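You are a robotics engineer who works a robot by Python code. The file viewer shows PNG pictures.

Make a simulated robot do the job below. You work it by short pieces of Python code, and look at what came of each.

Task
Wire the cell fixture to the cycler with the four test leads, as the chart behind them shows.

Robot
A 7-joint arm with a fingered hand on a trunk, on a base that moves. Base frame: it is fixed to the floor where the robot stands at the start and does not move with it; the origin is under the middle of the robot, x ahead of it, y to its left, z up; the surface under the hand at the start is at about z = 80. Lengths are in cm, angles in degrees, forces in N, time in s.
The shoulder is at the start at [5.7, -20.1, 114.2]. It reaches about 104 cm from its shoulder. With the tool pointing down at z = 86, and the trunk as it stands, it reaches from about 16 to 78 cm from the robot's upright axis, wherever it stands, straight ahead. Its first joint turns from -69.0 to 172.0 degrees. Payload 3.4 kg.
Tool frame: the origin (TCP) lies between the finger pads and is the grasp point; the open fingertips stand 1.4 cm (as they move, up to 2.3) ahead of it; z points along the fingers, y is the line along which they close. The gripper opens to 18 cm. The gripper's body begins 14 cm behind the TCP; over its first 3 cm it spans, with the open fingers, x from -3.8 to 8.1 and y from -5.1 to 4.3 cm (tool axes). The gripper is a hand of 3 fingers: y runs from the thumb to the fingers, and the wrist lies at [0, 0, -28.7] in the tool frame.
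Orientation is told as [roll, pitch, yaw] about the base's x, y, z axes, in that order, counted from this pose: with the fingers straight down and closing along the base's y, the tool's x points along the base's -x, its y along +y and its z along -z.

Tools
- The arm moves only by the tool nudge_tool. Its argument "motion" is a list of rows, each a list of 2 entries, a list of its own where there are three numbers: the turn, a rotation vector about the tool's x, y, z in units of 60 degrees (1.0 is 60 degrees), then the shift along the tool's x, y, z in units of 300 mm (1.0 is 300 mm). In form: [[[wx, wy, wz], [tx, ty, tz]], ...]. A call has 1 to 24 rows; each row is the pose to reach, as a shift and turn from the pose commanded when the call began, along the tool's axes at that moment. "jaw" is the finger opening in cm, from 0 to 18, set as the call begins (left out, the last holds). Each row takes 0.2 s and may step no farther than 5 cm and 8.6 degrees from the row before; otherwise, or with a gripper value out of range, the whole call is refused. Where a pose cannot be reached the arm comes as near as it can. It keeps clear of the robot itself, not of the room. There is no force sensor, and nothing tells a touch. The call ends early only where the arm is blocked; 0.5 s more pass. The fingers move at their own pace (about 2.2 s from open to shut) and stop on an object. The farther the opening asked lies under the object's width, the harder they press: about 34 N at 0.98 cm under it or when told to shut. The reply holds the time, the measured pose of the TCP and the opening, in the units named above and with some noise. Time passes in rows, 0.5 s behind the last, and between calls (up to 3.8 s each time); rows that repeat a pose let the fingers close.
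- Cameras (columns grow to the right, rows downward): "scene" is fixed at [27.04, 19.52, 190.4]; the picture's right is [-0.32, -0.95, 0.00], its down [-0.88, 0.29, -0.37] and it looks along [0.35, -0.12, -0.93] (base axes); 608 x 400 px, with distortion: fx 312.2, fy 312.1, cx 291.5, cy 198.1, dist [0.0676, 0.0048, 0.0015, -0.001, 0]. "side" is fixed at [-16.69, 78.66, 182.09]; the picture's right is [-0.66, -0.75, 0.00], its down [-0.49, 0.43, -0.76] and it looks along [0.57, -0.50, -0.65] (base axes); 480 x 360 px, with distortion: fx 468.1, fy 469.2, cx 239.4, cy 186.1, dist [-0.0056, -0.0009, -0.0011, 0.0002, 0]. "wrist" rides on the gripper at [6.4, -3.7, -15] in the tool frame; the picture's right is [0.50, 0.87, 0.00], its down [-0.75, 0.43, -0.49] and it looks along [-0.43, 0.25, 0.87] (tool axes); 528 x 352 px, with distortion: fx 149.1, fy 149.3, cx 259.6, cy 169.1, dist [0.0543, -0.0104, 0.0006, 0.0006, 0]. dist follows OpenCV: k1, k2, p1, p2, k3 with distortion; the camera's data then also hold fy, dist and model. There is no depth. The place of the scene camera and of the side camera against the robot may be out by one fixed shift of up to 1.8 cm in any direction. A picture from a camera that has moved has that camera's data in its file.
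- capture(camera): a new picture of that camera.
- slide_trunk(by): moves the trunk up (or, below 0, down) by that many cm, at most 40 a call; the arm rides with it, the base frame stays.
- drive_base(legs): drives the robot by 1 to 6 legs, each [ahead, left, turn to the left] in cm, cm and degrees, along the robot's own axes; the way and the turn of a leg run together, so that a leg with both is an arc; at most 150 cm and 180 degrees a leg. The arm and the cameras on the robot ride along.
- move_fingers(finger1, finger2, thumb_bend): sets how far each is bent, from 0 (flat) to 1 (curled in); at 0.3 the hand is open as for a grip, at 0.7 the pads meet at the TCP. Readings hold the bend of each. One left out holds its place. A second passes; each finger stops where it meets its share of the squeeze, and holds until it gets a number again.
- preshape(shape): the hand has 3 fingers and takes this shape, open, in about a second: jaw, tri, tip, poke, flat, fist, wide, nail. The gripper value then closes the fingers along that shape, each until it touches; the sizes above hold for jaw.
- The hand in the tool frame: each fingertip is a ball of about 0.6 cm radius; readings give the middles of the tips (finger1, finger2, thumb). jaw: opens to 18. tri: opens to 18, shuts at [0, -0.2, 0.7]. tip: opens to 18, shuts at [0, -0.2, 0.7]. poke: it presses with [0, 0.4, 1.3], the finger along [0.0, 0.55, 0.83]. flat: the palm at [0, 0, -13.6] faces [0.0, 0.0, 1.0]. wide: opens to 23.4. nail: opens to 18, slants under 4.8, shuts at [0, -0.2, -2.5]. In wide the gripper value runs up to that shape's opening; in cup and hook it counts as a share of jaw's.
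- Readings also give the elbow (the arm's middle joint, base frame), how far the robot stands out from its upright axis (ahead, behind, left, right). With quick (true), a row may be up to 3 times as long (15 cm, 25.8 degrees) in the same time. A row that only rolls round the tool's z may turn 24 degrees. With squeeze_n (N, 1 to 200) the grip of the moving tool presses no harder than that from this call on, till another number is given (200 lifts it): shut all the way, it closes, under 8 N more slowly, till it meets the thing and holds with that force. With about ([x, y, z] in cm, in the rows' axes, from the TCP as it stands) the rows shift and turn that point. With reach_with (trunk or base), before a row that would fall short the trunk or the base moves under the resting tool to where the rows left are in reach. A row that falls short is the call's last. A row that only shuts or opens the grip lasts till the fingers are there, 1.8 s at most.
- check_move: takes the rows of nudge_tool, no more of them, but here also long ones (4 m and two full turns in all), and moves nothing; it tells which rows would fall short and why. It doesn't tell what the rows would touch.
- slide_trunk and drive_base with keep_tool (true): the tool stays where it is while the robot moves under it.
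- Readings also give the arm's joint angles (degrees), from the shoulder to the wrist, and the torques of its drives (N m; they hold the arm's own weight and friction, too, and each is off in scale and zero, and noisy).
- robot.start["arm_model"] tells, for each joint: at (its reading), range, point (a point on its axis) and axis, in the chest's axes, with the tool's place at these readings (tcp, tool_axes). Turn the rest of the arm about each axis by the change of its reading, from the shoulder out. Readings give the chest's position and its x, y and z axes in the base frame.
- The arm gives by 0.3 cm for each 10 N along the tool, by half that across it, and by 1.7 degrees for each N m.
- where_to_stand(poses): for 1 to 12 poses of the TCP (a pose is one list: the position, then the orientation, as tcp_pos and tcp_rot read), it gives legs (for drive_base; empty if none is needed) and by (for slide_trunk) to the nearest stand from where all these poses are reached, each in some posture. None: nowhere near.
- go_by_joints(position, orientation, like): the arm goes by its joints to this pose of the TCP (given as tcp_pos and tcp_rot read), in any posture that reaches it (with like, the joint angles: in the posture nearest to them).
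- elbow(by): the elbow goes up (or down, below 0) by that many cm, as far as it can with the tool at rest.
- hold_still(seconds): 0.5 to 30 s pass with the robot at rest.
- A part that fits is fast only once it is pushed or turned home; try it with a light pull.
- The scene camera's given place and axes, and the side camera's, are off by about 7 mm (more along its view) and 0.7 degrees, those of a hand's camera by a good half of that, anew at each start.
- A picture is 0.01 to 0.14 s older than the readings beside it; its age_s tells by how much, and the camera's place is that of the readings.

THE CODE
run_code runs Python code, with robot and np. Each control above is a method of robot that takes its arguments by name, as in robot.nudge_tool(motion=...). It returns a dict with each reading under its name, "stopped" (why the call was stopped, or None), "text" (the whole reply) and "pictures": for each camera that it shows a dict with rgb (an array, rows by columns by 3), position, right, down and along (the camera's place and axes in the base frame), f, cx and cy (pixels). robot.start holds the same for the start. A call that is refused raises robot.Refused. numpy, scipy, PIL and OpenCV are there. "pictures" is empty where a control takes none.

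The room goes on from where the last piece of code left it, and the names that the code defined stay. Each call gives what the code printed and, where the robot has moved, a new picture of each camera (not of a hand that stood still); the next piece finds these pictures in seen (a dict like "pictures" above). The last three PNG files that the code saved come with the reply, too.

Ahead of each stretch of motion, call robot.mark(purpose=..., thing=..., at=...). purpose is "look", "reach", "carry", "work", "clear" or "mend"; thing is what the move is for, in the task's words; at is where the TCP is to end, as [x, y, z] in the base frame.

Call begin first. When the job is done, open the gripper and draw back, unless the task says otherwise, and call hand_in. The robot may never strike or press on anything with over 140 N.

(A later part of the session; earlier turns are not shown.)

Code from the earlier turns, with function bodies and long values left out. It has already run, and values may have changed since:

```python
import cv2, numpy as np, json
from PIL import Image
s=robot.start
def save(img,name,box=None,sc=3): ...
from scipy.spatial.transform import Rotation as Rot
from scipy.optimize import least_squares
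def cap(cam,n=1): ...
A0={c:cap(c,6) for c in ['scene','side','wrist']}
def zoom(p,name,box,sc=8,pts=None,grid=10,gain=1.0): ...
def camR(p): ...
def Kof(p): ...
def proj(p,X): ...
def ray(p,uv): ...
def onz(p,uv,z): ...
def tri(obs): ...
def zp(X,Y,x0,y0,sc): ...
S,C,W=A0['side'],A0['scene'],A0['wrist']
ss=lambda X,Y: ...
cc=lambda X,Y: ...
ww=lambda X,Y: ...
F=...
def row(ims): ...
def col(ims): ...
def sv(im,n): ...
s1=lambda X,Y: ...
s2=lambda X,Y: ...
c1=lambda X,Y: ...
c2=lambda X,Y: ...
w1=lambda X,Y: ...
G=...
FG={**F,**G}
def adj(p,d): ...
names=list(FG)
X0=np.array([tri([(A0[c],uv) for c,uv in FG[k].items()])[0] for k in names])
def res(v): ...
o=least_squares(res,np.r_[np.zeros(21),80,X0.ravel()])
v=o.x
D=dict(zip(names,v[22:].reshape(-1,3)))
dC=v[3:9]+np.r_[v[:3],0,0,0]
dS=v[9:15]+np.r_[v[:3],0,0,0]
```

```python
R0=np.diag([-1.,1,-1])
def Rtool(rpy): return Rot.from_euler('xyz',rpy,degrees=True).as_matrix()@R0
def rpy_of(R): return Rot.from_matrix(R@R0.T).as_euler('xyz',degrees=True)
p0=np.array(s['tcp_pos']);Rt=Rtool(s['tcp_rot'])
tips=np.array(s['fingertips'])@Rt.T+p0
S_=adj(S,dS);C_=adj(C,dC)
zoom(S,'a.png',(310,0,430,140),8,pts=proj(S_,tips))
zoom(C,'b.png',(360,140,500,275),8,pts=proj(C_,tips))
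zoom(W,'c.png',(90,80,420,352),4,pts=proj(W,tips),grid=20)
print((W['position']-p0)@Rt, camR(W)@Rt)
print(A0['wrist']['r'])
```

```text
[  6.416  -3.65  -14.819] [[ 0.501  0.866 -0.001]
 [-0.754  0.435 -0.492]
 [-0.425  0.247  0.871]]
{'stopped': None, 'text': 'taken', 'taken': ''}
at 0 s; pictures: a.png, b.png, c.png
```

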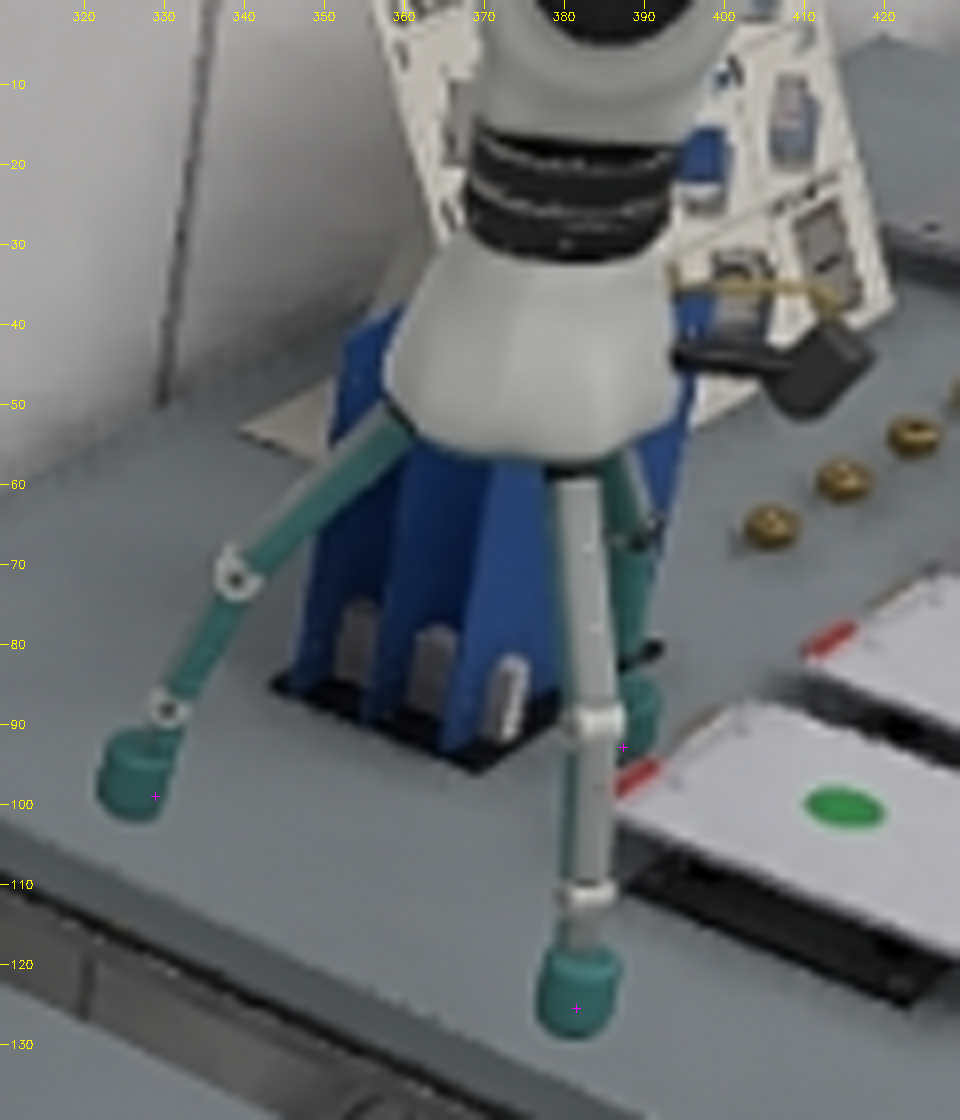

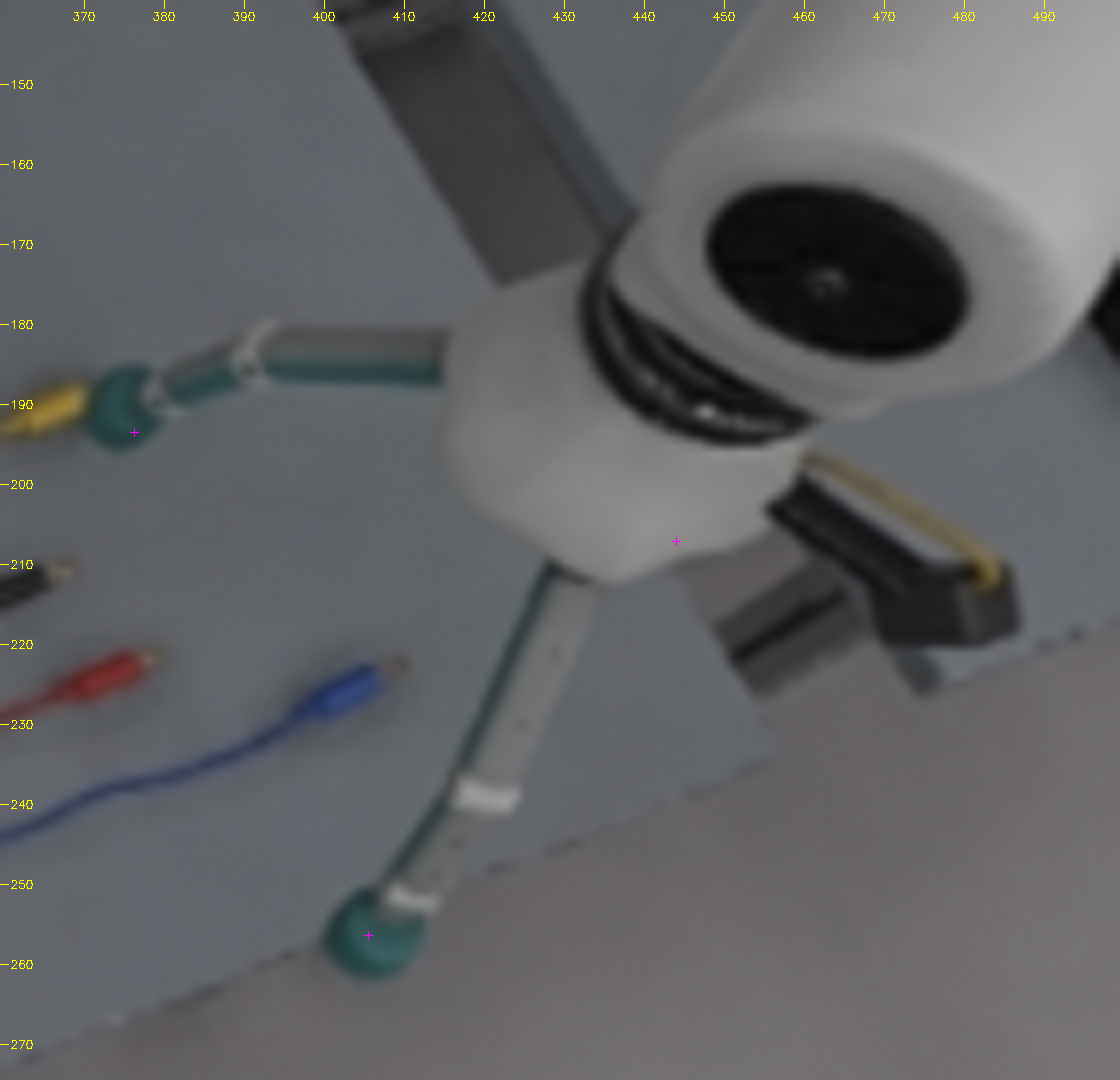

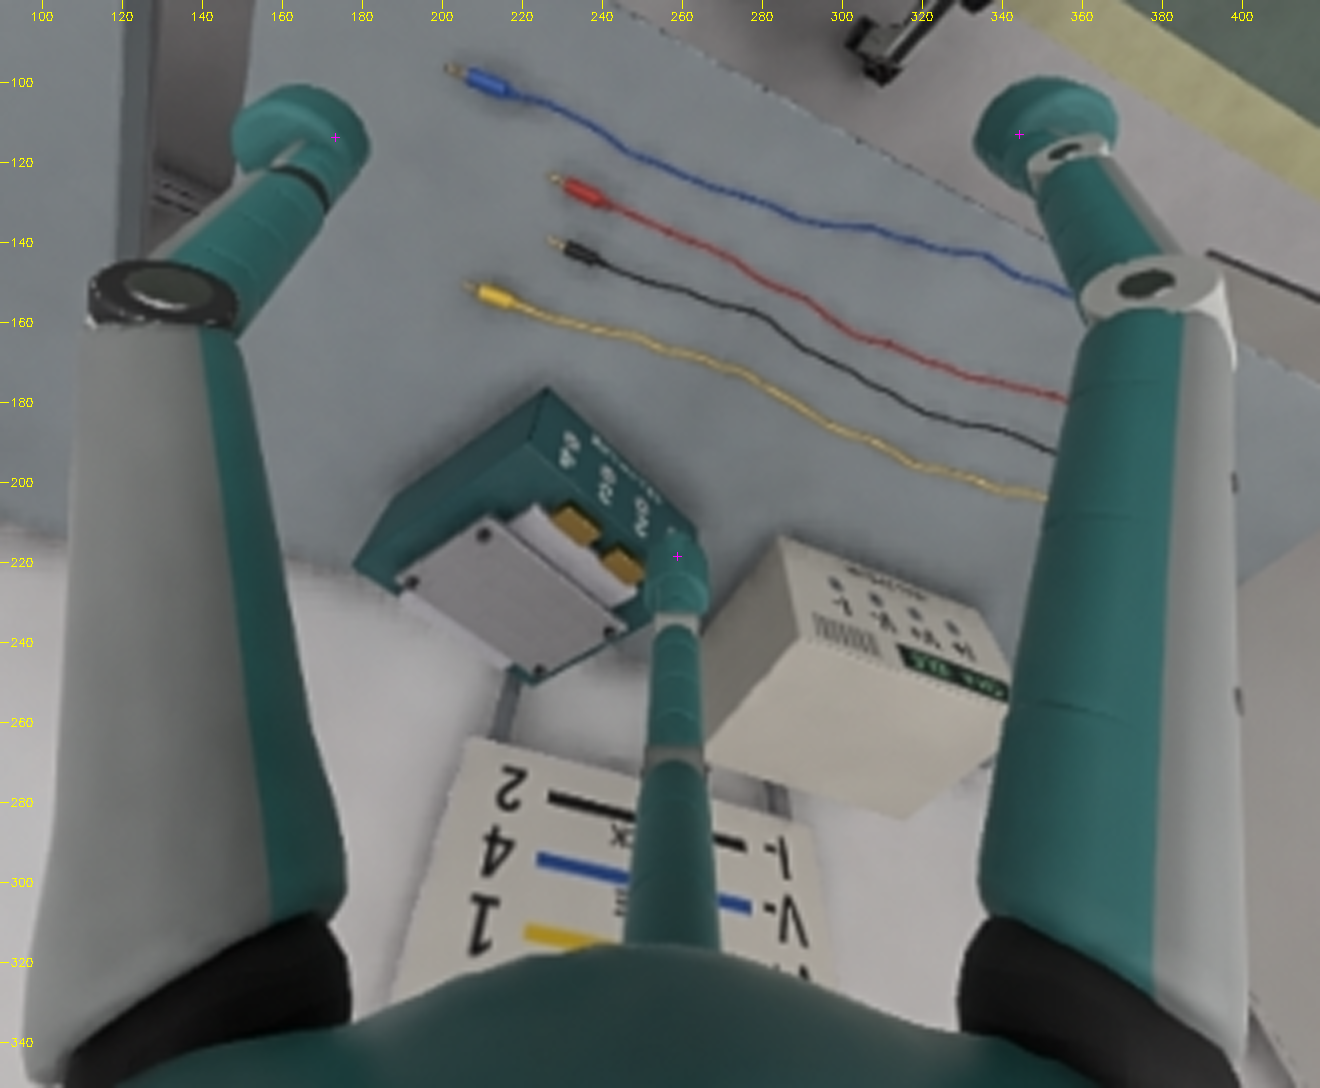

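```python
am=s['arm_model'];q0=np.array(am['at']);rng=np.array(am['range']);PT=np.array(am['point']);AX=np.array(am['axis']);AX/=np.linalg.norm(AX,axis=1)[:,None]
def orth(M):
    u,_,vt=np.linalg.svd(M);return u@vt
TA=orth(np.array(am['tool_axes']).T)
def fk(q,cp,cR,allp=False):
    R=np.eye(3);t=np.zeros(3);pts=[]
    for i in range(7):
        pts.append(R@PT[i]+t)
        Ri=Rot.from_rotvec(AX[i]*np.radians(q[i]-q0[i])).as_matrix()
        t=t+R@(PT[i]-Ri@PT[i]);R=R@Ri
    p=cp+cR@(R@np.array(am['tcp'])+t)
    if allp: return p,cR@R@TA,np.array(pts)@cR.T+cp
    return p,cR@R@TA
cp0=np.array(s['chest position']);cR0=orth(np.array(s['chest axes']).T)
print(fk(q0,cp0,cR0,True))
def ik(p,R,cp,cR,qi,w=0.02):
    mid=rng.mean(1);half=(rng[:,1]-rng[:,0])/2
    def f(q):
        a,B=fk(q,cp,cR)
        return np.r_[(a-p)*3,np.degrees(Rot.from_matrix(B@R.T).as_rotvec())*2,((q-mid)/half)**4*1.0,(q-qi)*w*0.2]
    o=least_squares(f,np.clip(qi,rng[:,0]+.1,rng[:,1]-.1),bounds=(rng[:,0],rng[:,1]))
    a,B=fk(o.x,cp,cR);return o.x,np.linalg.norm(a-p)
poses={'yL':(D['yL'],96),'rL':(D['rL'],93),'bL':(D['bL'],99),'I+':(D['I+']-[2,0,0],4),'I-':(D['I-']-[2,0,0],4),'yR':(D['yR'],-84),'kR':(D['kR'],-85),'bR':(D['bR'],-81),'1':(D['1']-[2,0,0],-22),'4':(D['4']-[2,0,0],-22)}
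for sh in ([0,20,0],[0,30,0],[0,40,0],[0,30,10]):
    print(sh)
    for k,(p,y) in poses.items():
        R=Rtool([0,-28,y]);q,e=ik(p,R,cp0+sh,cR0,np.array([0,120,30,80,-30,80,100-y*.7]))
        print(' ',k,q.round(0),round(e,2),fk(q,cp0+sh,cR0,True)[2][3].round(0))
print(robot.where_to_stand(poses=[[*map(float,p),0,-28,y] for p,y in poses.values()])['text'])
im=S['rgb'];M=cv2.getRotationMatrix2D((300,275),-42,8);M[:,2]+=np.array([400-300,150-275])
sv(cv2.warpAffine(im,M,(800,300),flags=cv2.INTER_CUBIC),'a.png')
```

```text
(array([ 41.101, -15.467, 118.716]), array([[-1.   ,  0.   ,  0.002],
       [ 0.   ,  1.   , -0.002],
       [-0.002, -0.002, -1.   ]]), array([[  5.677, -12.519, 114.199],
       [  5.68 , -20.009, 114.199],
       [  7.429, -26.287, 123.73 ],
       [ 14.35 , -39.466, 146.398],
       [ 24.824, -34.464, 148.563],
       [ 41.043, -15.41 , 147.443],
       [ 41.048, -15.418, 141.939]]))
[0, 20, 0]
  yL [-66. 147.  57. 106. -57.  30.  45.] 19.21 [ 38. -19. 122.]
  rL [-66. 147.  60. 115. -69.  28.  63.] 20.09 [ 38. -19. 122.]
  bL [-66. 147.  58. 123. -78.  32.  69.] 8.63 [ 38. -19. 122.]
  I+ [ -66.  147.   70.  101. -102.   48.  157.] 20.46 [ 38. -18. 123.]
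  I- [ -66.  147.   67.   94. -101.   52.  152.] 9.7 [ 38. -18. 123.]
  yR [-52. 147.   8.  66. -50.  54. 172.] 5.61 [ 35. -21. 128.]
  kR [-39. 147.  -5.  88. -44.  43. 172.] 7.5 [ 31. -21. 134.]
  bR [-28. 147. -25. 101. -50.  27. 172.] 4.2 [ 26. -22. 138.]
  1 [ -66.  147.   62.   82. -100.   62.  165.] 2.91 [ 38. -19. 123.]
  4 [-53. 136.  42.  90. -95.  52. 159.] 0.01 [ 32. -25. 127.]
[0, 30, 0]
  yL [-66. 147.  55. 103. -55.  33.  40.] 11.58 [ 38.  -9. 122.]
  rL [-66. 147.  58. 114. -70.  31.  62.] 11.99 [ 38.  -9. 122.]
  bL [-66. 147.  55. 123. -80.  33.  69.] 0.93 [ 38.  -9. 122.]
  I+ [ -66.  147.   69.   98. -102.   51.  155.] 13.58 [ 38.  -8. 123.]
  I- [-66. 147.  64.  89. -99.  53. 147.] 3.66 [ 38.  -9. 123.]
  yR [-51. 147.  -1.  65. -48.  49. 172.] 2.74 [ 35. -11. 128.]
  kR [-39. 147. -11.  84. -45.  40. 172.] 4.81 [ 31. -11. 134.]
  bR [-32. 147. -30.  97. -51.  22. 172.] 1.64 [ 27. -12. 137.]
  1 [-62. 146.  50.  76. -92.  55. 156.] 0.01 [ 37. -10. 124.]
  4 [-47. 131.  30.  85. -87.  43. 144.] 0.0 [ 29. -18. 127.]
[0, 40, 0]
  yL [-66. 147.  51.  98. -50.  37.  32.] 4.58 [ 38.   1. 122.]
  rL [-66. 147.  55. 112. -68.  33.  58.] 4.26 [ 38.   1. 122.]
  bL [-54. 137.  36. 127. -69.  27.  47.] 0.01 [ 33.  -5. 126.]
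  I+ [ -66.  147.   66.   94. -101.   53.  152.] 7.16 [ 38.   2. 123.]
  I- [-61. 146.  52.  85. -90.  47. 138.] 0.01 [ 37.   0. 125.]
  yR [-53. 145.  -6.  62. -49.  44. 172.] 0.01 [ 35.  -2. 127.]
  kR [-41. 147. -17.  81. -45.  36. 172.] 2.1 [ 31.  -2. 133.]
  bR [-35. 143. -35.  88. -46.  20. 163.] 0.01 [ 27.  -5. 135.]
  1 [-57. 140.  39.  74. -84.  47. 144.] 0.01 [ 34.  -3. 125.]
  4 [-44. 127.  19.  77. -73.  37. 124.] 0.0 [ 26. -10. 127.]
[0, 30, 10]
  yL [-66. 147.  43. 105. -49.  22.  30.] 16.1 [ 38.  -9. 132.]
  rL [-66. 147.  47. 114. -67.  21.  54.] 16.62 [ 38.  -9. 132.]
  bL [-66. 147.  40. 121. -80.  19.  59.] 6.02 [ 38.  -9. 132.]
  I+ [ -66.  147.   59.   99. -105.   42.  159.] 16.97 [ 38.  -9. 132.]
  I- [ -66.  147.   52.   91. -102.   40.  152.] 7.22 [ 38.  -9. 132.]
  yR [-65. 147.   2.  58. -45.  42. 172.] 3.03 [ 37. -11. 131.]
  kR [-53. 147. -10.  80. -41.  30. 172.] 4.99 [ 35. -11. 137.]
  bR [-49. 147. -28.  92. -44.  11. 172.] 1.87 [ 33. -12. 139.]
  1 [-66. 147.  43.  77. -95.  43. 162.] 2.01 [ 38.  -9. 132.]
  4 [-58. 135.  28.  81. -92.  34. 152.] 0.01 [ 33. -16. 133.]
legs: [[15.0, 15.0, 0.0]]
by: 0.0
at 0 s; pictures: scene, wrist, side, a.png
```

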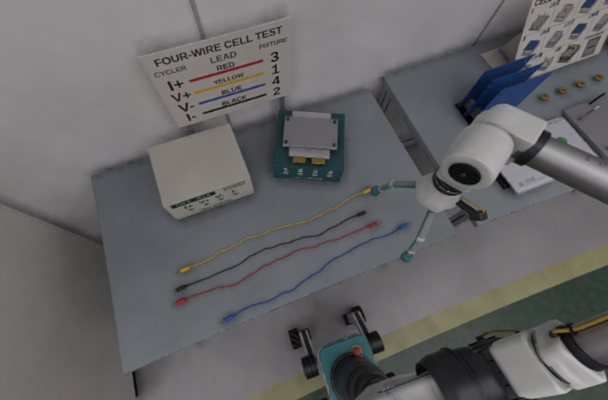

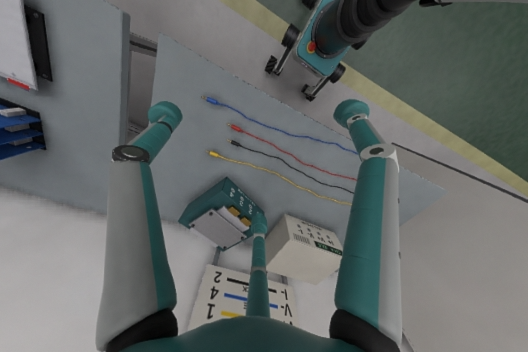

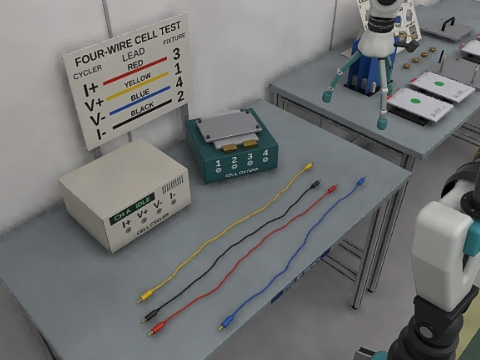

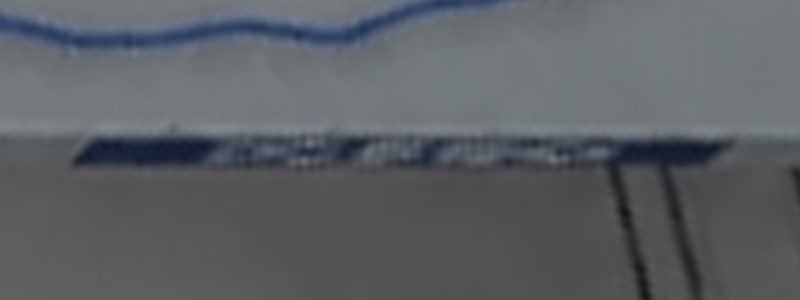

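```python
import time
def rod(a,t):
    K=np.array([[0,-a[2],a[1]],[a[2],0,-a[0]],[-a[1],a[0],0]]);return np.eye(3)+np.sin(t)*K+(1-np.cos(t))*K@K
TCPc=np.array(am['tcp'])
def fkj(q,cp,cR):
    R=cR.copy();t=cp.copy();P=[];A=[]
    for i in range(7):
        P.append(R@PT[i]+t);A.append(R@AX[i])
        Ri=rod(AX[i],np.radians(q[i]-q0[i]));t=t+R@(PT[i]-Ri@PT[i]);R=R@Ri
    p=R@TCPc+t;P=np.array(P);A=np.array(A)
    J=np.vstack([np.cross(A,p-P).T,A.T*30])*np.pi/180
    return p,R@TA,J,P
mid=rng.mean(1);half=(rng[:,1]-rng[:,0])/2
def ik2(p,R,cp,cR,qi,it=60,nul=1.0):
    q=np.array(qi,float)
    for i in range(it):
        a,B,J,P=fkj(q,cp,cR);e=np.r_[p-a,30*Rot.from_matrix(R@B.T).as_rotvec()]
        Ji=J.T@np.linalg.inv(J@J.T+1e-3*np.eye(6))
        g=-((q-mid)/half)**5*1500/half*nul*(i<it-6)
        dq=Ji@e+(np.eye(7)-Ji@J)@g;m=np.abs(dq).max()
        if m>15:dq*=15/m
        q=np.clip(q+dq,rng[:,0],rng[:,1])
    a,B,J,P=fkj(q,cp,cR)
    return q,np.linalg.norm(np.r_[p-a,30*Rot.from_matrix(R@B.T).as_rotvec()]),P[3]
def margin(q): return np.min(np.minimum(q-rng[:,0],rng[:,1]-q))
t=time.time()
for sh in ([0,25,0],[0,35,0],[5,30,5],[0,45,0]):
    print(sh)
    for k,(p,y) in poses.items():
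        R=Rtool([0,-28,y]);out=''
        for qi in ([90,50,0,70,0,0,0],[90,60,-60,70,60,60,-y*.5],[90,60,-60,70,-120,-60,100]):
            q,e,el=ik2(p,R,cp0+sh,cR0,qi);out+=f'{q.round(0).astype(int)} e{e:.1f} el{el.round(0).astype(int)} | '
        print(' ',k,out)
print(time.time()-t)
```

```text
[0, 25, 0]
  yL [-66 147  49  88 -42  31  41] e27.0 el[ 38 -14 122] | [ 90  10 -96  73 -77  59  52] e0.0 el[ 44   2 109] | [ 135  -23 -147   79 -145  -35  172] e10.7 el[ 35  22 133] | 
  rL [-53 147  33 116   8   0   7] e31.9 el[ 36 -14 128] | [ 93   8 -98  89 -88  54  76] e0.0 el[ 44   3 111] | [ 144  -23 -147   93 -131  -25  172] e7.2 el[ 31  22 138] | 
  bL [-66 147  61 119 -84  36  78] e9.2 el[ 38 -14 123] | [ 82  30 -89 118 -98  63  77] e0.0 el[ 39 -12 105] | [ -39  147   35  127 -136   -5  152] e24.7 el[ 32 -14 135] | 
  I+ [-66 147  67 101  66 -66   9] e33.8 el[ 38 -13 123] | [ 92   2 -95  82  58 -79 -10] e0.0 el[ 44   7 111] | [ 93   2 -95  83  59 -79  -9] e0.0 el[ 44   7 111] | 
  I- [-66 147  62 103  67 -59  -4] e13.4 el[ 38 -14 123] | [ 92  25 -94  99  57 -76 -15] e0.0 el[ 42  -8 111] | [ 91  25 -93  99  57 -77 -15] e0.0 el[ 42  -8 110] | 
  yR [ 86  57 -91  96  60 -96  34] e0.0 el[ 29 -25 109] | [ 88  57 -93  96  61 -95  35] e0.0 el[ 29 -26 110] | [ 87  57 -93  96  60 -96  35] e0.0 el[ 29 -25 110] | 
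  kR [ 91  62 -99 115  63 -99  49] e0.0 el[ 26 -28 112] | [  93   62 -102  115   64  -98   50] e0.0 el[ 26 -28 112] | [ 91  62 -99 115  63 -99  49] e0.0 el[ 26 -28 112] | 
  bR [ 38  83 -47 124  52 -96  31] e0.0 el[ 11 -33 109] | [-24 113   0 125  63 -70  45] e0.0 el[ 16 -31 125] | [ 57  85 -66 124  54 -93  33] e0.0 el[ 11 -33 111] | 
  1 [-64 147  51  98  72 -59   5] e0.9 el[ 38 -14 123] | [ 90  38 -91  97  56 -82  -6] e0.0 el[ 38 -16 110] | [ 90  38 -91  97  56 -82  -6] e0.0 el[ 38 -16 110] | 
  4 [-49 132  32 110  68 -49   0] e0.0 el[ 29 -23 127] | [-48 133  30 110  69 -47   1] e0.0 el[ 30 -22 128] | [ 81  59 -81 109  54 -79 -17] e0.0 el[ 27 -27 109] | 
[0, 35, 0]
  yL [-66 147  54  89 -50  39  37] e15.1 el[ 38  -4 122] | [ 88  24 -93  83 -79  61  48] e0.0 el[ 42   2 108] | [ 135  -12 -147   90 -153  -31  172] e9.4 el[ 37  25 135] | 
  rL [-66 147  60 104 -72  35  69] e14.7 el[ 38  -4 122] | [ 88  24 -93 101 -91  58  72] e0.0 el[ 42   2 108] | [ 142  -17 -147  105 -137  -20  169] e2.2 el[ 33  28 138] | 
  bL [-60 143  45 125 -75  29  60] e0.0 el[ 36  -6 125] | [ 76  47 -82 125 -95  66  65] e0.0 el[ 32 -11 104] | [ -37  147   28  131 -146   -8  153] e16.5 el[ 31  -5 136] | 
  I+ [-66 147  65 103  66 -63   2] e21.1 el[ 38  -4 123] | [ 92  17 -94  95  57 -78 -11] e0.0 el[ 43   7 111] | [ 93  17 -95  95  58 -78 -11] e0.0 el[ 43   7 111] | 
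  I- [-64 147  54 106  69 -52 -10] e1.4 el[ 38  -4 124] | [ 95  37 -97 105  59 -71 -20] e0.0 el[ 38  -6 112] | [ 89  37 -90 104  57 -75 -22] e0.0 el[ 38  -6 110] | 
  yR [ 76  61 -76  87  54 -94  20] e0.0 el[ 26 -17 107] | [-55 131  26  89  84 -63  32] e0.0 el[ 30 -13 124] | [ 80  61 -83  87  56 -92  21] e0.0 el[ 26 -17 108] | 
  kR [ 76  70 -81 109  56 -98  34] e0.0 el[ 21 -20 109] | [-44 126  20 110  76 -67  47] e0.0 el[ 26 -16 126] | [ 79  70 -85 109  57 -97  35] e0.0 el[ 21 -20 109] | 
  bR [  5  89 -15 113  55 -83  20] e0.0 el[  9 -23 113] | [-13 108 -11 114  64 -65  31] e0.0 el[ 13 -22 124] | [ 50  90 -61 113  56 -83  21] e0.0 el[  9 -23 113] | 
  1 [-58 141  42  98  74 -52  -3] e0.0 el[ 35  -8 125] | [  88   46  -77   77 -120   77  143] e0.0 el[ 34 -11 110] | [ 87  48 -86  97  56 -79 -16] e0.0 el[ 34 -11 109] | 
  4 [-45 126  25 104  73 -43 -14] e0.0 el[ 26 -15 127] | [-45 129  25  81 -81  40 135] e0.0 el[ 27 -14 127] | [ 73  65 -70 102  56 -76 -30] e0.0 el[ 23 -19 108] | 
[5, 30, 5]
  yL [-64 147  37  99 -33  17  31] e23.0 el[ 43  -9 127] | [ 84  19 -95  86 -87  56  57] e0.0 el[ 47   1 111] | [ 131  -19 -147   92 -147  -23  172] e6.2 el[ 42  24 137] | 
  rL [-64 147  41 127  38 -19 -32] e23.5 el[ 43  -9 128] | [  84   16  -95  101 -101   56   82] e0.0 el[ 47   2 110] | [ 137  -23 -145  103 -126  -12  162] e0.7 el[ 39  27 139] | 
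  bL [-58 147  25 141   7 -17 -18] e11.0 el[ 42 -10 130] | [  69   39  -84  127 -109   66   76] e0.0 el[ 39 -12 104] | [ -66  147   53  127 -101   30   91] e7.5 el[ 43  -9 127] | 
  I+ [-66 147  61 109  59 -64  16] e27.0 el[ 43  -9 128] | [ 87  12 -97  98  51 -81  -3] e0.0 el[ 48   5 112] | [ 87  12 -97  98  51 -80  -2] e0.0 el[ 48   5 112] | 
  I- [-66 147  53 112  58 -54   4] e5.9 el[ 43  -9 127] | [ 82  34 -91 110  48 -78 -13] e0.0 el[ 43  -9 111] | [ 83  34 -92 110  48 -78 -13] e0.0 el[ 43  -9 111] | 
  yR [ 66  64 -74 100  51 -95  31] e0.0 el[ 28 -23 110] | [ 70  64 -79 100  52 -93  32] e0.0 el[ 28 -23 111] | [ 72  65 -82 100  53 -92  32] e0.0 el[ 28 -23 112] | 
  kR [ 64  70 -77 119  51 -99  44] e0.0 el[ 24 -25 111] | [ 73  71 -88 119  53 -96  46] e0.0 el[ 25 -25 113] | [ 69  71 -83 119  53 -97  45] e0.0 el[ 25 -25 112] | 
  bR [-25  79  11 123  44 -89  25] e0.0 el[ 10 -28 112] | [ -4 101 -25 124  52 -70  40] e0.0 el[ 15 -28 125] | [ 42  93 -65 124  49 -78  34] e0.0 el[ 12 -29 119] | 
  1 [-61 142  40 108  63 -53  13] e0.0 el[ 41 -12 129] | [ 76  47 -81 106  47 -83  -7] e0.0 el[ 37 -16 109] | [ 80  48 -87 106  49 -81  -5] e0.0 el[ 38 -16 111] | 
  4 [-46 126  20 115  56 -43   5] e0.0 el[ 31 -21 131] | [-46 126  20 115  56 -43   5] e0.0 el[ 31 -21 131] | [ 65  68 -70 114  49 -75 -19] e0.0 el[ 26 -24 111] | 
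[0, 45, 0]
  yL [-66 147  48  93 -44  39  26] e2.8 el[ 38   6 122] | [ 86  37 -90  89 -78  64  41] e0.0 el[ 38   5 108] | [ 135    2 -147   99 -164  -29  172] e10.2 el[ 38  26 136] | 
  rL [-65 147  51 110 -65  33  55] e1.5 el[ 38   6 123] | [ 83  39 -88 108 -90  62  63] e0.0 el[ 37   3 107] | [ 142   -4 -147  114 -144  -17  164] e6.9 el[ 35  29 139] | 
  bL [-49 129  27 128 -64  29  34] e0.0 el[ 28  -4 126] | [ 67  65 -73 127 -88  67  48] e0.0 el[ 23  -8 105] | [ -33  147   17  134 -158  -12  152] e9.5 el[ 29   5 137] | 
  I+ [-66 147  60 105  67 -58  -5] e7.9 el[ 38   6 122] | [ 92  30 -94 104  57 -76 -16] e0.0 el[ 40   8 111] | [ 91  30 -93 104  57 -77 -16] e0.0 el[ 40   8 110] | 
  I- [-57 140  43 107  71 -44 -18] e0.0 el[ 35   2 126] | [  92   47  -85   86 -110   68  127] e0.0 el[ 34  -1 112] | [ 86  48 -86 106  59 -72 -32] e0.0 el[ 33  -2 109] | 
  yR [ 68  60 -62  72  48 -89   4] e0.0 el[ 26  -7 105] | [-57 138   2  53 -54  48 167] e0.0 el[ 33   0 124] | [ 76  62 -75  73  54 -86   7] e0.0 el[ 25  -7 107] | 
  kR [ 62  73 -64  98  53 -93  20] e0.0 el[ 18 -11 107] | [-44 147 -24  82 -39  29 172] e5.1 el[ 32   3 132] | [ 71  74 -75  98  55 -91  21] e0.0 el[ 18 -11 109] | 
  bR [ -9  87   2  98  56 -77   6] e0.0 el[  8 -13 112] | [-40 144 -43  86  -9  14 129] e0.0 el[ 29   1 133] | [ 45  90 -55  98  59 -74   8] e0.0 el[  9 -13 113] | 
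  1 [-54 135  35  94  78 -45 -14] e0.0 el[ 32  -1 125] | [  89   54  -79   72 -114   71  132] e0.0 el[ 31  -4 111] | [ 83  55 -80  92  57 -75 -27] e0.0 el[ 30  -5 109] | 
  4 [-43 122  21  93  83 -38 -31] e0.0 el[ 24  -7 126] | [  79   68  -68   71 -109   67  115] e0.0 el[ 22 -10 110] | [ 59  65 -49  92  56 -76 -47] e0.0 el[ 21  -9 105] | 
6.492210865020752
at 0 s; pictures: none, as the robot has not moved
```

```python
for n,uv in dict(casterL=(294,333),casterR=(352,309),wheelL=(309,368),wheelR=(374,342),legL=(136,396)).items(): print(n,onz(C_,uv,3))
for n,uv in dict(FL=(123,372),BL=(91,176),BR=(370,89),Fmid=(300,300)).items(): print(n,onz(C_,uv,79.7))
print('FR',onz(S_,(411,172),79.7),'F',onz(S_,(210,357),79.7))
print('chart',[tri([(C_,a),(S_,b)])[0] for a,b in(((138.5,56),(62,54)),((291,16.5),(187,12)),((179.5,127),(88,150)))])
for sh in ([0,28,0],[0,32,0]):
  print(sh)
  for k,(p,y) in poses.items():
    R=Rtool([0,-28,y]);q,e,el=ik2(p,R,cp0+sh,cR0,[88,40,-90,95,70,-75,-20-y*.9]);print(' ',k,q.round(0),round(e,2),el.round(0))
```

```text
casterL [22.34 17.83  3.  ]
casterR [ 24.113 -17.077   3.   ]
wheelL [ 4.353 15.353  3.   ]
wheelR [  5.329 -22.107   3.   ]
legL [ 20.638 101.188   3.   ]
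FL [30.819 70.744 79.7  ]
BL [101.344  75.144  79.7  ]
BR [108.546 -44.107  79.7  ]
Fmid [33.313 13.309 79.7  ]
FR [ 38.22  -48.332  79.7  ] F [30.934 46.308 79.7  ]
chart [array([101.766,  36.738, 127.013]), array([104.278,  -5.884, 126.71 ]), array([101.62 ,  36.654,  95.658])]
[0, 28, 0]
  yL [  83.   16.  -85.   99.   84.  -66. -105.] 0.0 [ 43.   1. 105.]
  rL [ 81.  15. -89. 115.  72. -66. -83.] 0.0 [ 42.   1. 104.]
  bL [ 76.  37. -88. 142.  69. -68. -85.] 0.0 [ 36. -13. 103.]
  I+ [ 94.   7. -96.  87.  59. -78.  -9.] 0.0 [ 44.   7. 112.]
  I- [ 91.  29. -93. 101.  57. -76. -17.] 0.0 [ 41.  -8. 110.]
  yR [ 92.  59. -99.  94.  62. -91.  33.] 0.0 [ 28. -23. 112.]
  kR [  94.   65. -103.  114.   63.  -96.   46.] 0.0 [ 25. -26. 112.]
  bR [ 71.  87. -82. 121.  55. -89.  30.] 0.0 [ 11. -30. 112.]
  1 [ 91.  41. -92.  97.  57. -80.  -8.] 0.0 [ 36. -15. 111.]
  4 [ 84.  62. -85. 107.  56. -76. -19.] 0.0 [ 26. -25. 110.]
[0, 32, 0]
  yL [  82.   21.  -84.  103.   84.  -67. -106.] 0.0 [ 42.   1. 105.]
  rL [ 81.  21. -88. 120.  72. -66. -84.] 0.0 [ 41.   1. 104.]
  bL [ 75.  44. -86. 144.  71. -68. -90.] 0.56 [ 33. -12. 103.]
  I+ [ 94.  13. -96.  92.  58. -78.  -9.] 0.0 [ 44.   7. 112.]
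  I- [ 90.  34. -91. 103.  57. -76. -20.] 0.0 [ 39.  -7. 110.]
  yR [ 89.  61. -96.  90.  61. -90.  27.] 0.0 [ 27. -20. 111.]
  kR [ 91.  68. -99. 111.  61. -95.  41.] 0.0 [ 23. -23. 112.]
  bR [ 69.  89. -80. 117.  55. -85.  25.] 0.0 [  9. -26. 113.]
  1 [ 90.  45. -90.  97.  57. -78. -12.] 0.0 [ 35. -13. 110.]
  4 [ 83.  65. -83. 105.  57. -74. -24.] 0.0 [ 24. -22. 110.]
at 0 s; pictures: none, as the robot has not moved
```

```python
cp=cp0+[-3,26,0]
for k,(p,y) in poses.items():
    R=Rtool([0,-28,y]);q,e,el=ik2(p,R,cp,cR0,[88,40,-90,95,70,-75,-20-y*.9]);print(' ',k,q.round(0),round(e,2),el.round(0))
for tgt,rp in (([54,42,98],[0,-28,96]),):
  for qi in ([83,16,-85,99,84,-66,-105],[83,16,-85,99,-96,66,75]):
    q,e,el=ik2(np.array(tgt,float),Rtool(rp),cp,cR0,qi);print(q,e)
    for a in np.linspace(0,1,11):
        p,R,J,P=fkj(q0+(q-q0)*a,cp,cR0);print(round(a,1),p.round(0),R[:,2].round(2),P[3].round(0),P[5].round(0))
```

```text
yL [  83.   11.  -84.   90.   86.  -67. -109.] 0.0 [ 40.   2. 106.]
  rL [ 82.  11. -88. 108.  74. -65. -87.] 0.0 [ 40.   2. 104.]
  bL [ 78.  33. -88. 136.  72. -68. -88.] 0.0 [ 35. -13. 103.]
  I+ [ 92.   2. -94.  77.  59. -76. -14.] 0.0 [ 41.   8. 111.]
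  I- [ 91.  24. -92.  93.  58. -75. -20.] 0.0 [ 39.  -6. 110.]
  yR [  93.   53. -100.   88.   64.  -91.   32.] 0.0 [ 28. -23. 112.]
  kR [  96.   60. -105.  109.   65.  -96.   47.] 0.0 [ 25. -26. 113.]
  bR [ 77.  82. -86. 118.  55. -91.  31.] 0.0 [ 11. -32. 111.]
  1 [ 91.  36. -92.  90.  57. -79. -10.] 0.0 [ 36. -14. 111.]
  4 [ 86.  57. -86. 102.  57. -76. -19.] 0.0 [ 26. -25. 110.]
[  99.753   19.882  -78.304   99.377  102.205  -75.027 -105.972] 1.1051702087075136e-12
0.0 [ 38.  11. 119.] [ 0. -0. -1.] [ 11. -13. 146.] [ 38.  11. 147.]
0.1 [ 43.  11. 127.] [ 0.24  0.5  -0.84] [  6. -21. 142.] [ 36.  -3. 151.]
0.2 [ 48.   7. 137.] [ 0.49  0.77 -0.41] [  2. -26. 135.] [ 34. -15. 149.]
0.3 [ 52.  -4. 146.] [0.66 0.75 0.06] [  1. -30. 127.] [ 33. -25. 144.]
0.4 [ 58. -16. 147.] [0.78 0.52 0.35] [  4. -32. 119.] [ 36. -31. 136.]
0.5 [ 66. -22. 140.] [0.87 0.31 0.38] [  9. -32. 112.] [ 41. -31. 129.]
0.6 [ 75. -18. 129.] [0.94 0.28 0.21] [ 16. -30. 107.] [ 49. -26. 123.]
0.7 [ 81.  -2. 119.] [ 0.89  0.45 -0.05] [ 23. -25. 106.] [ 56. -15. 120.]
0.8 [ 79.  18. 111.] [ 0.66  0.67 -0.34] [ 31. -19. 107.] [ 60.  -1. 121.]
0.9 [ 68.  35. 104.] [ 0.3   0.71 -0.63] [ 37. -12. 111.] [ 60.  14. 122.]
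1.0 [54. 42. 98.] [-0.05  0.47 -0.88] [ 40.  -4. 117.] [ 55.  29. 123.]
[102.237  18.482 -86.977  77.198 -69.104  73.313  51.331] 4.0723889549674495e-13
0.0 [ 38.  11. 119.] [ 0. -0. -1.] [ 11. -13. 146.] [ 38.  11. 147.]
0.1 [ 41.   1. 121.] [ 0.15  0.16 -0.98] [  6. -21. 142.] [ 36.  -4. 149.]
0.2 [ 42.  -7. 121.] [ 0.27  0.32 -0.91] [  2. -27. 135.] [ 34. -16. 147.]
0.3 [ 44. -12. 117.] [ 0.34  0.46 -0.82] [  1. -31. 127.] [ 34. -25. 141.]
0.4 [ 47. -13. 112.] [ 0.35  0.6  -0.72] [  4. -32. 118.] [ 37. -30. 133.]
0.5 [ 51.  -8. 107.] [ 0.31  0.71 -0.64] [  9. -32. 111.] [ 42. -29. 125.]
0.6 [ 55.   0. 103.] [ 0.21  0.78 -0.58] [ 16. -29. 107.] [ 49. -22. 120.]
0.7 [ 58.  11. 102.] [ 0.09  0.81 -0.58] [ 24. -25. 106.] [ 55. -12. 118.]
0.8 [ 58.  23. 101.] [-0.02  0.76 -0.65] [ 32. -19. 107.] [ 58.   1. 119.]
0.9 [ 56.  34. 100.] [-0.08  0.65 -0.76] [ 37. -11. 112.] [ 59.  15. 122.]
1.0 [54. 42. 98.] [-0.05  0.47 -0.88] [ 40.  -3. 118.] [ 55.  29. 123.]
at 0 s; pictures: none, as the robot has not moved
```

```python
LOG=[]
def show(r):
    global last
    last=r;LOG.append({k:v for k,v in r.items() if k!='pictures'})
    print({k:r.get(k) for k in('stopped','time_s','tcp_pos','tcp_rot','grip_width','bend','fingertips','joint angles','robot x, y, heading','chest position')})
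    return r
robot.mark(purpose='reach',thing='yellow lead, cycler-end plug',at=[54,42,98])
r=show(robot.move_fingers(finger1=0.67,finger2=0.67,thumb_bend=0.56));print(r['text'])
B0={c:cap(c,3) for c in['scene','side','wrist']}
r=show(robot.drive_base(legs=[[-3,26,0]]));print(r['text'])
B1={c:cap(c,3) for c in['scene','side','wrist']}
zoom(B0['side'],'a.png',(330,10,430,130),8)
zoom(B1['side'],'b.png',(220,10,400,190),6)
zoom(B1['wrist'],'c.png',(130,60,400,352),4,grid=20)
```

```text
{'stopped': None, 'time_s': 2.0, 'tcp_pos': [41.32, -15.89, 118.58], 'tcp_rot': [0.1, 0.2, 0.0], 'grip_width': 3.12, 'bend': [0.67, 0.67, 0.56], 'fingertips': [[1.24, 0.69, 0.7], [-1.26, 0.69, 0.74], [-0.05, -3.81, 0.77]], 'joint angles': [-3.2, 147.1, 32.8, 102.7, -33.2, 87.4, 124.4], 'robot x, y, heading': [0.3, -0.41, -0.0], 'chest position': [3.99, -0.36, 114.38]}
time_s: 2.0
tcp_pos: [41.32, -15.89, 118.58]
tcp_rot: [0.1, 0.2, 0.0]
grip_width: 3.12
shape: fingers
bend: [0.67, 0.67, 0.56]
fingertips: [[1.24, 0.69, 0.7], [-1.26, 0.69, 0.74], [-0.05, -3.81, 0.77]]
joint angles: [-3.2, 147.1, 32.8, 102.7, -33.2, 87.4, 124.4]
joint torques: [11.48, 5.37, 4.64, -6.48, 0.76, 0.09, -0.04]
elbow: [14.42, -39.2, 146.57]
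trunk travel left (down, up): [-25.0, 29.2]
robot x, y, heading: [0.3, -0.41, -0.0]
stands out: [49.7, 25.5, 23.6, 48.6]
chest position: [3.99, -0.36, 114.38]
chest axes: [[0.992, 0.0005, -0.1261], [0.0, 1.0, 0.0039], [0.1261, -0.0039, 0.992]]
{'stopped': None, 'time_s': 4.5, 'tcp_pos': [38.15, 10.16, 118.65], 'tcp_rot': [0.2, 0.1, -0.3], 'grip_width': 3.12, 'bend': [0.67, 0.67, 0.56], 'fingertips': [[1.24, 0.69, 0.7], [-1.26, 0.69, 0.74], [-0.05, -3.81, 0.77]], 'joint angles': [-3.2, 147.2, 32.8, 102.6, -33.2, 87.4, 124.3], 'robot x, y, heading': [-3.03, 26.09, 0.0], 'chest position': [0.99, 25.73, 114.42]}
time_s: 4.5
tcp_pos: [38.15, 10.16, 118.65]
tcp_rot: [0.2, 0.1, -0.3]
grip_width: 3.12
shape: fingers
bend: [0.67, 0.67, 0.56]
fingertips: [[1.24, 0.69, 0.7], [-1.26, 0.69, 0.74], [-0.05, -3.81, 0.77]]
joint angles: [-3.2, 147.2, 32.8, 102.6, -33.2, 87.4, 124.3]
joint torques: [10.52, 5.9, 4.45, -7.25, 0.71, 0.09, -0.12]
elbow: [10.98, -13.53, 146.39]
trunk travel left (down, up): [-25.0, 29.2]
robot x, y, heading: [-3.03, 26.09, 0.0]
stands out: [49.8, 26.8, 26.3, 48.5]
chest position: [0.99, 25.73, 114.42]
chest axes: [[0.992, -0.0035, -0.1261], [0.004, 1.0, 0.0037], [0.1261, -0.0041, 0.992]]
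at 5 s; pictures: scene, wrist, side, a.png, b.png, c.png
```

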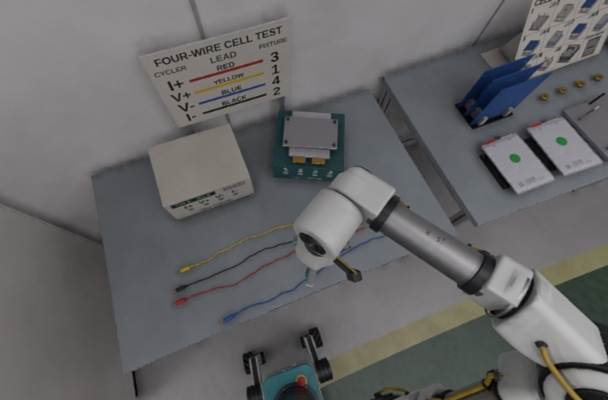

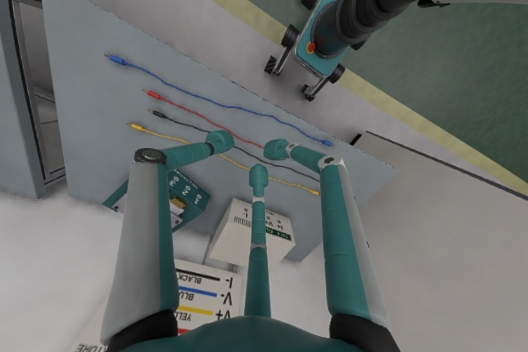

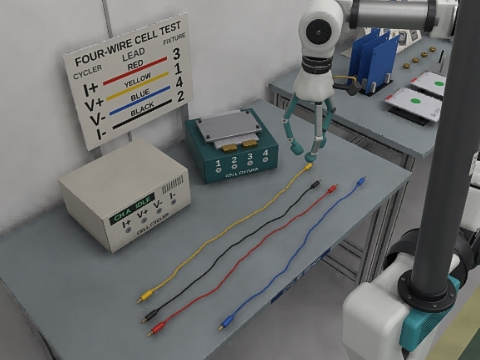

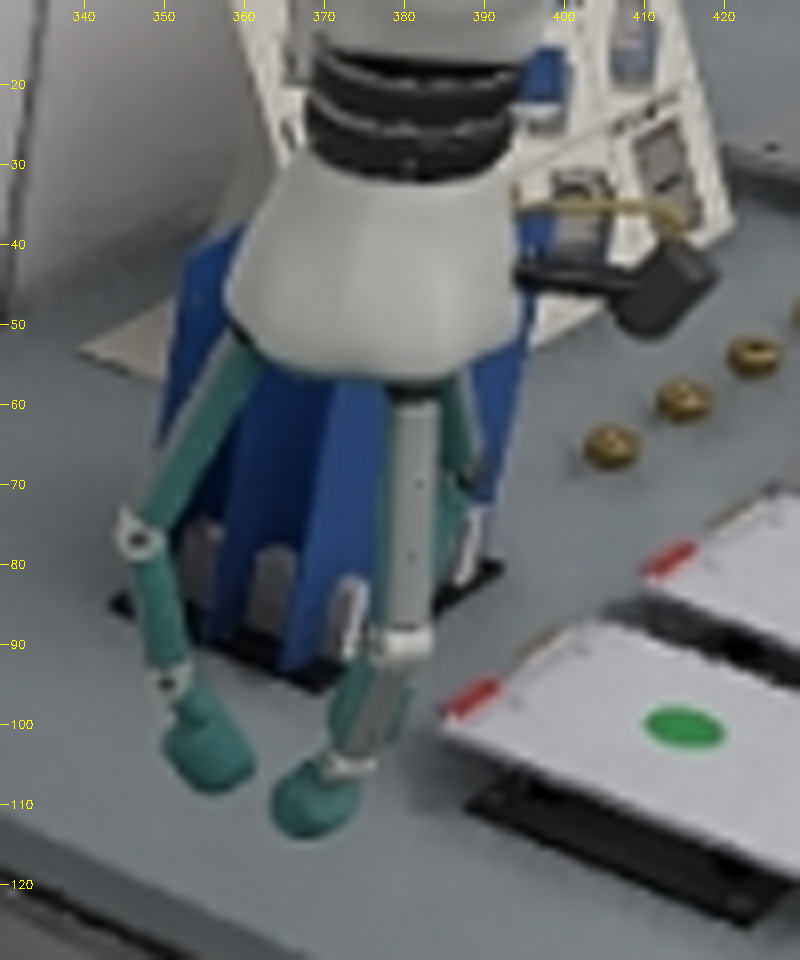

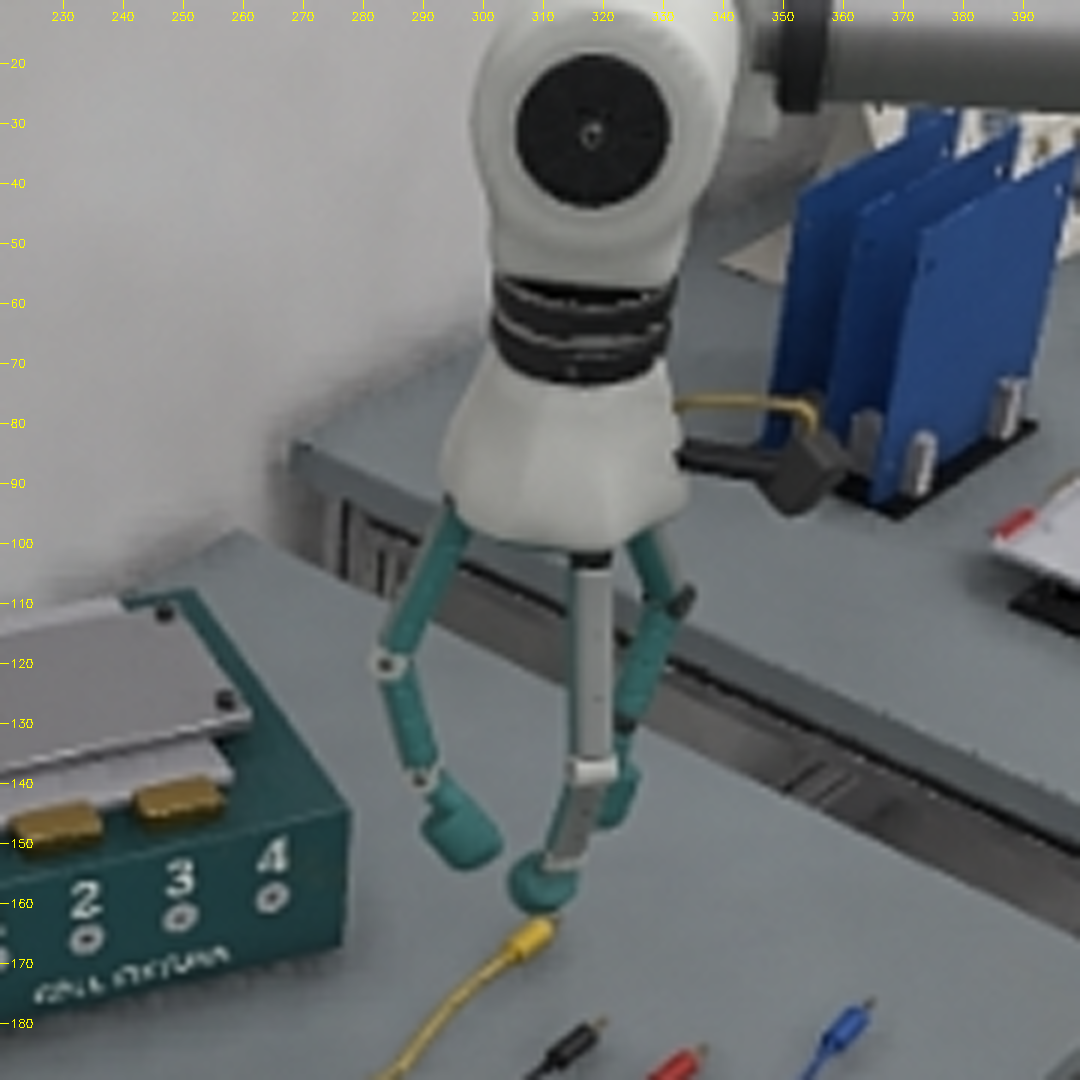

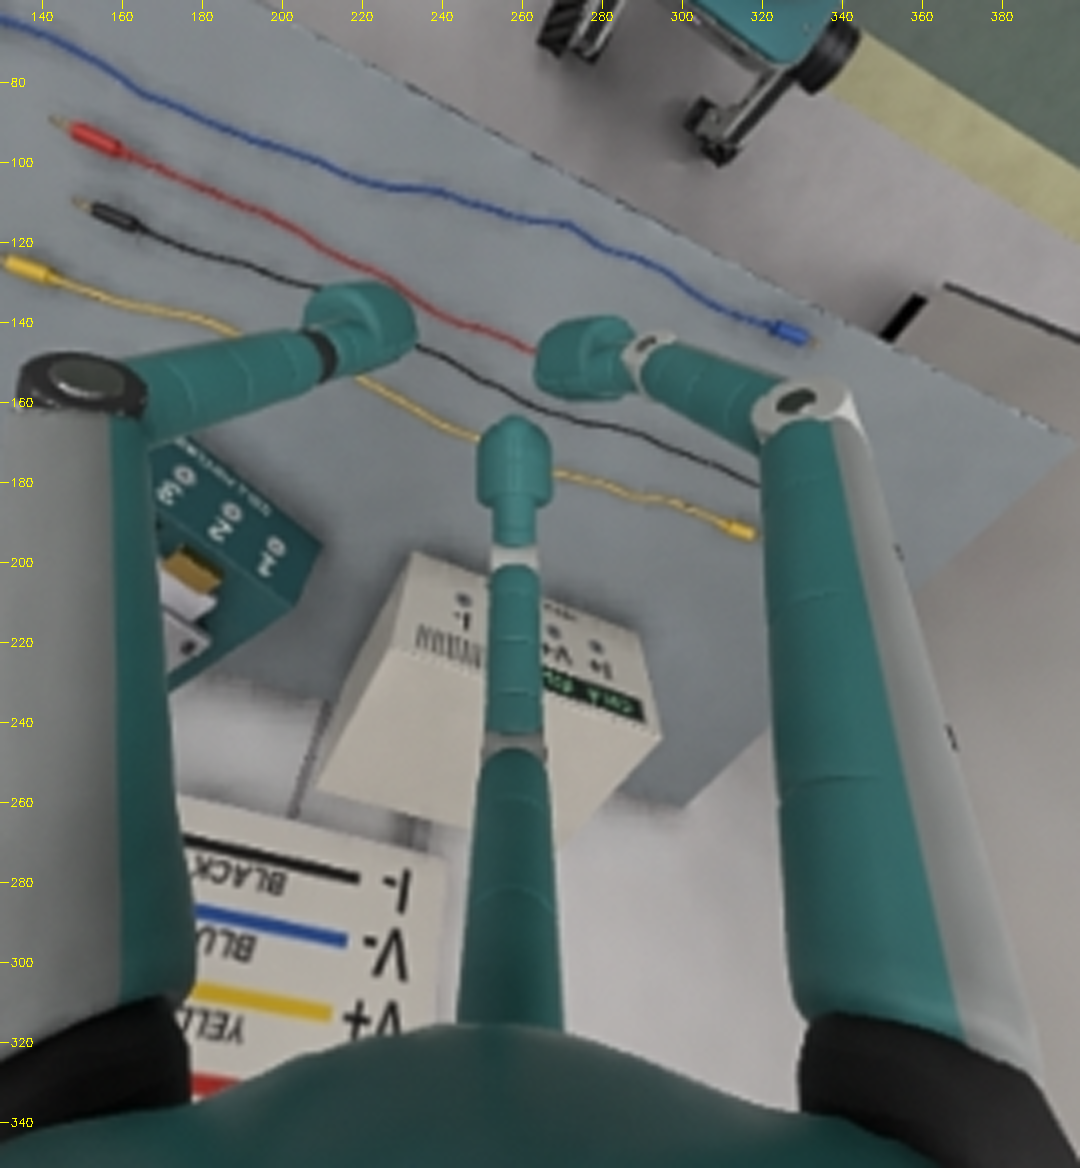

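```python
for i in range(3):
    p=robot.capture(camera='wrist')['pictures']['wrist'];print(p['position'],p['along'],p['right'])
cp=np.array(last['chest position']);cR=orth(np.array(last['chest axes']).T)
tgt=np.array([55.,43,94]);rp=[0,-25,96]
q,e,el=ik2(tgt,Rtool(rp),cp,cR,[83,16,-85,99,84,-66,-105],nul=0.3);print(q,e,el)
try:
    r=show(robot.go_by_joints(position=tgt.tolist(),orientation=rp,like=q.round(1).tolist()));print(r['text'])
except robot.Refused as ex: print('refused',ex)
```

```text
[ 31.8    6.62 133.55] [ 0.426  0.246 -0.871] [-0.496  0.868  0.003]
[ 31.8    6.62 133.55] [ 0.426  0.246 -0.871] [-0.496  0.868  0.003]
[ 31.8    6.62 133.55] [ 0.426  0.246 -0.871] [-0.496  0.868  0.003]
[  96.922   16.401  -80.026   96.302   97.958  -75.854 -106.535] 4.270242987151097e-13 [ 40.369  -1.899 114.691]
{'stopped': None, 'time_s': 11.2, 'tcp_pos': [54.86, 42.97, 93.82], 'tcp_rot': [-0.1, -25.1, 96.1], 'grip_width': 3.11, 'bend': [0.67, 0.67, 0.56], 'fingertips': [[1.24, 0.69, 0.7], [-1.26, 0.69, 0.74], [-0.05, -3.81, 0.77]], 'joint angles': [96.3, 16.0, -78.8, 96.9, 96.8, -76.9, -105.6], 'robot x, y, heading': [-3.03, 26.04, 0.0], 'chest position': [1.0, 25.83, 114.23]}
time_s: 11.2
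tcp_pos: [54.86, 42.97, 93.82]
tcp_rot: [-0.1, -25.1, 96.1]
grip_width: 3.11
shape: fingers
bend: [0.67, 0.67, 0.56]
fingertips: [[1.24, 0.69, 0.7], [-1.26, 0.69, 0.74], [-0.05, -3.81, 0.77]]
joint angles: [96.3, 16.0, -78.8, 96.9, 96.8, -76.9, -105.6]
joint torques: [24.5, -1.01, 9.92, -0.01, -0.76, 0.34, -0.1]
elbow: [39.92, -1.75, 114.12]
trunk travel left (down, up): [-25.0, 29.2]
robot x, y, heading: [-3.03, 26.04, 0.0]
stands out: [66.5, 26.8, 26.3, 34.7]
chest position: [1.0, 25.83, 114.23]
chest axes: [[0.9917, -0.0037, -0.1286], [0.004, 1.0, 0.0023], [0.1286, -0.0028, 0.9917]]
at 11 s; pictures: scene, wrist, side
```

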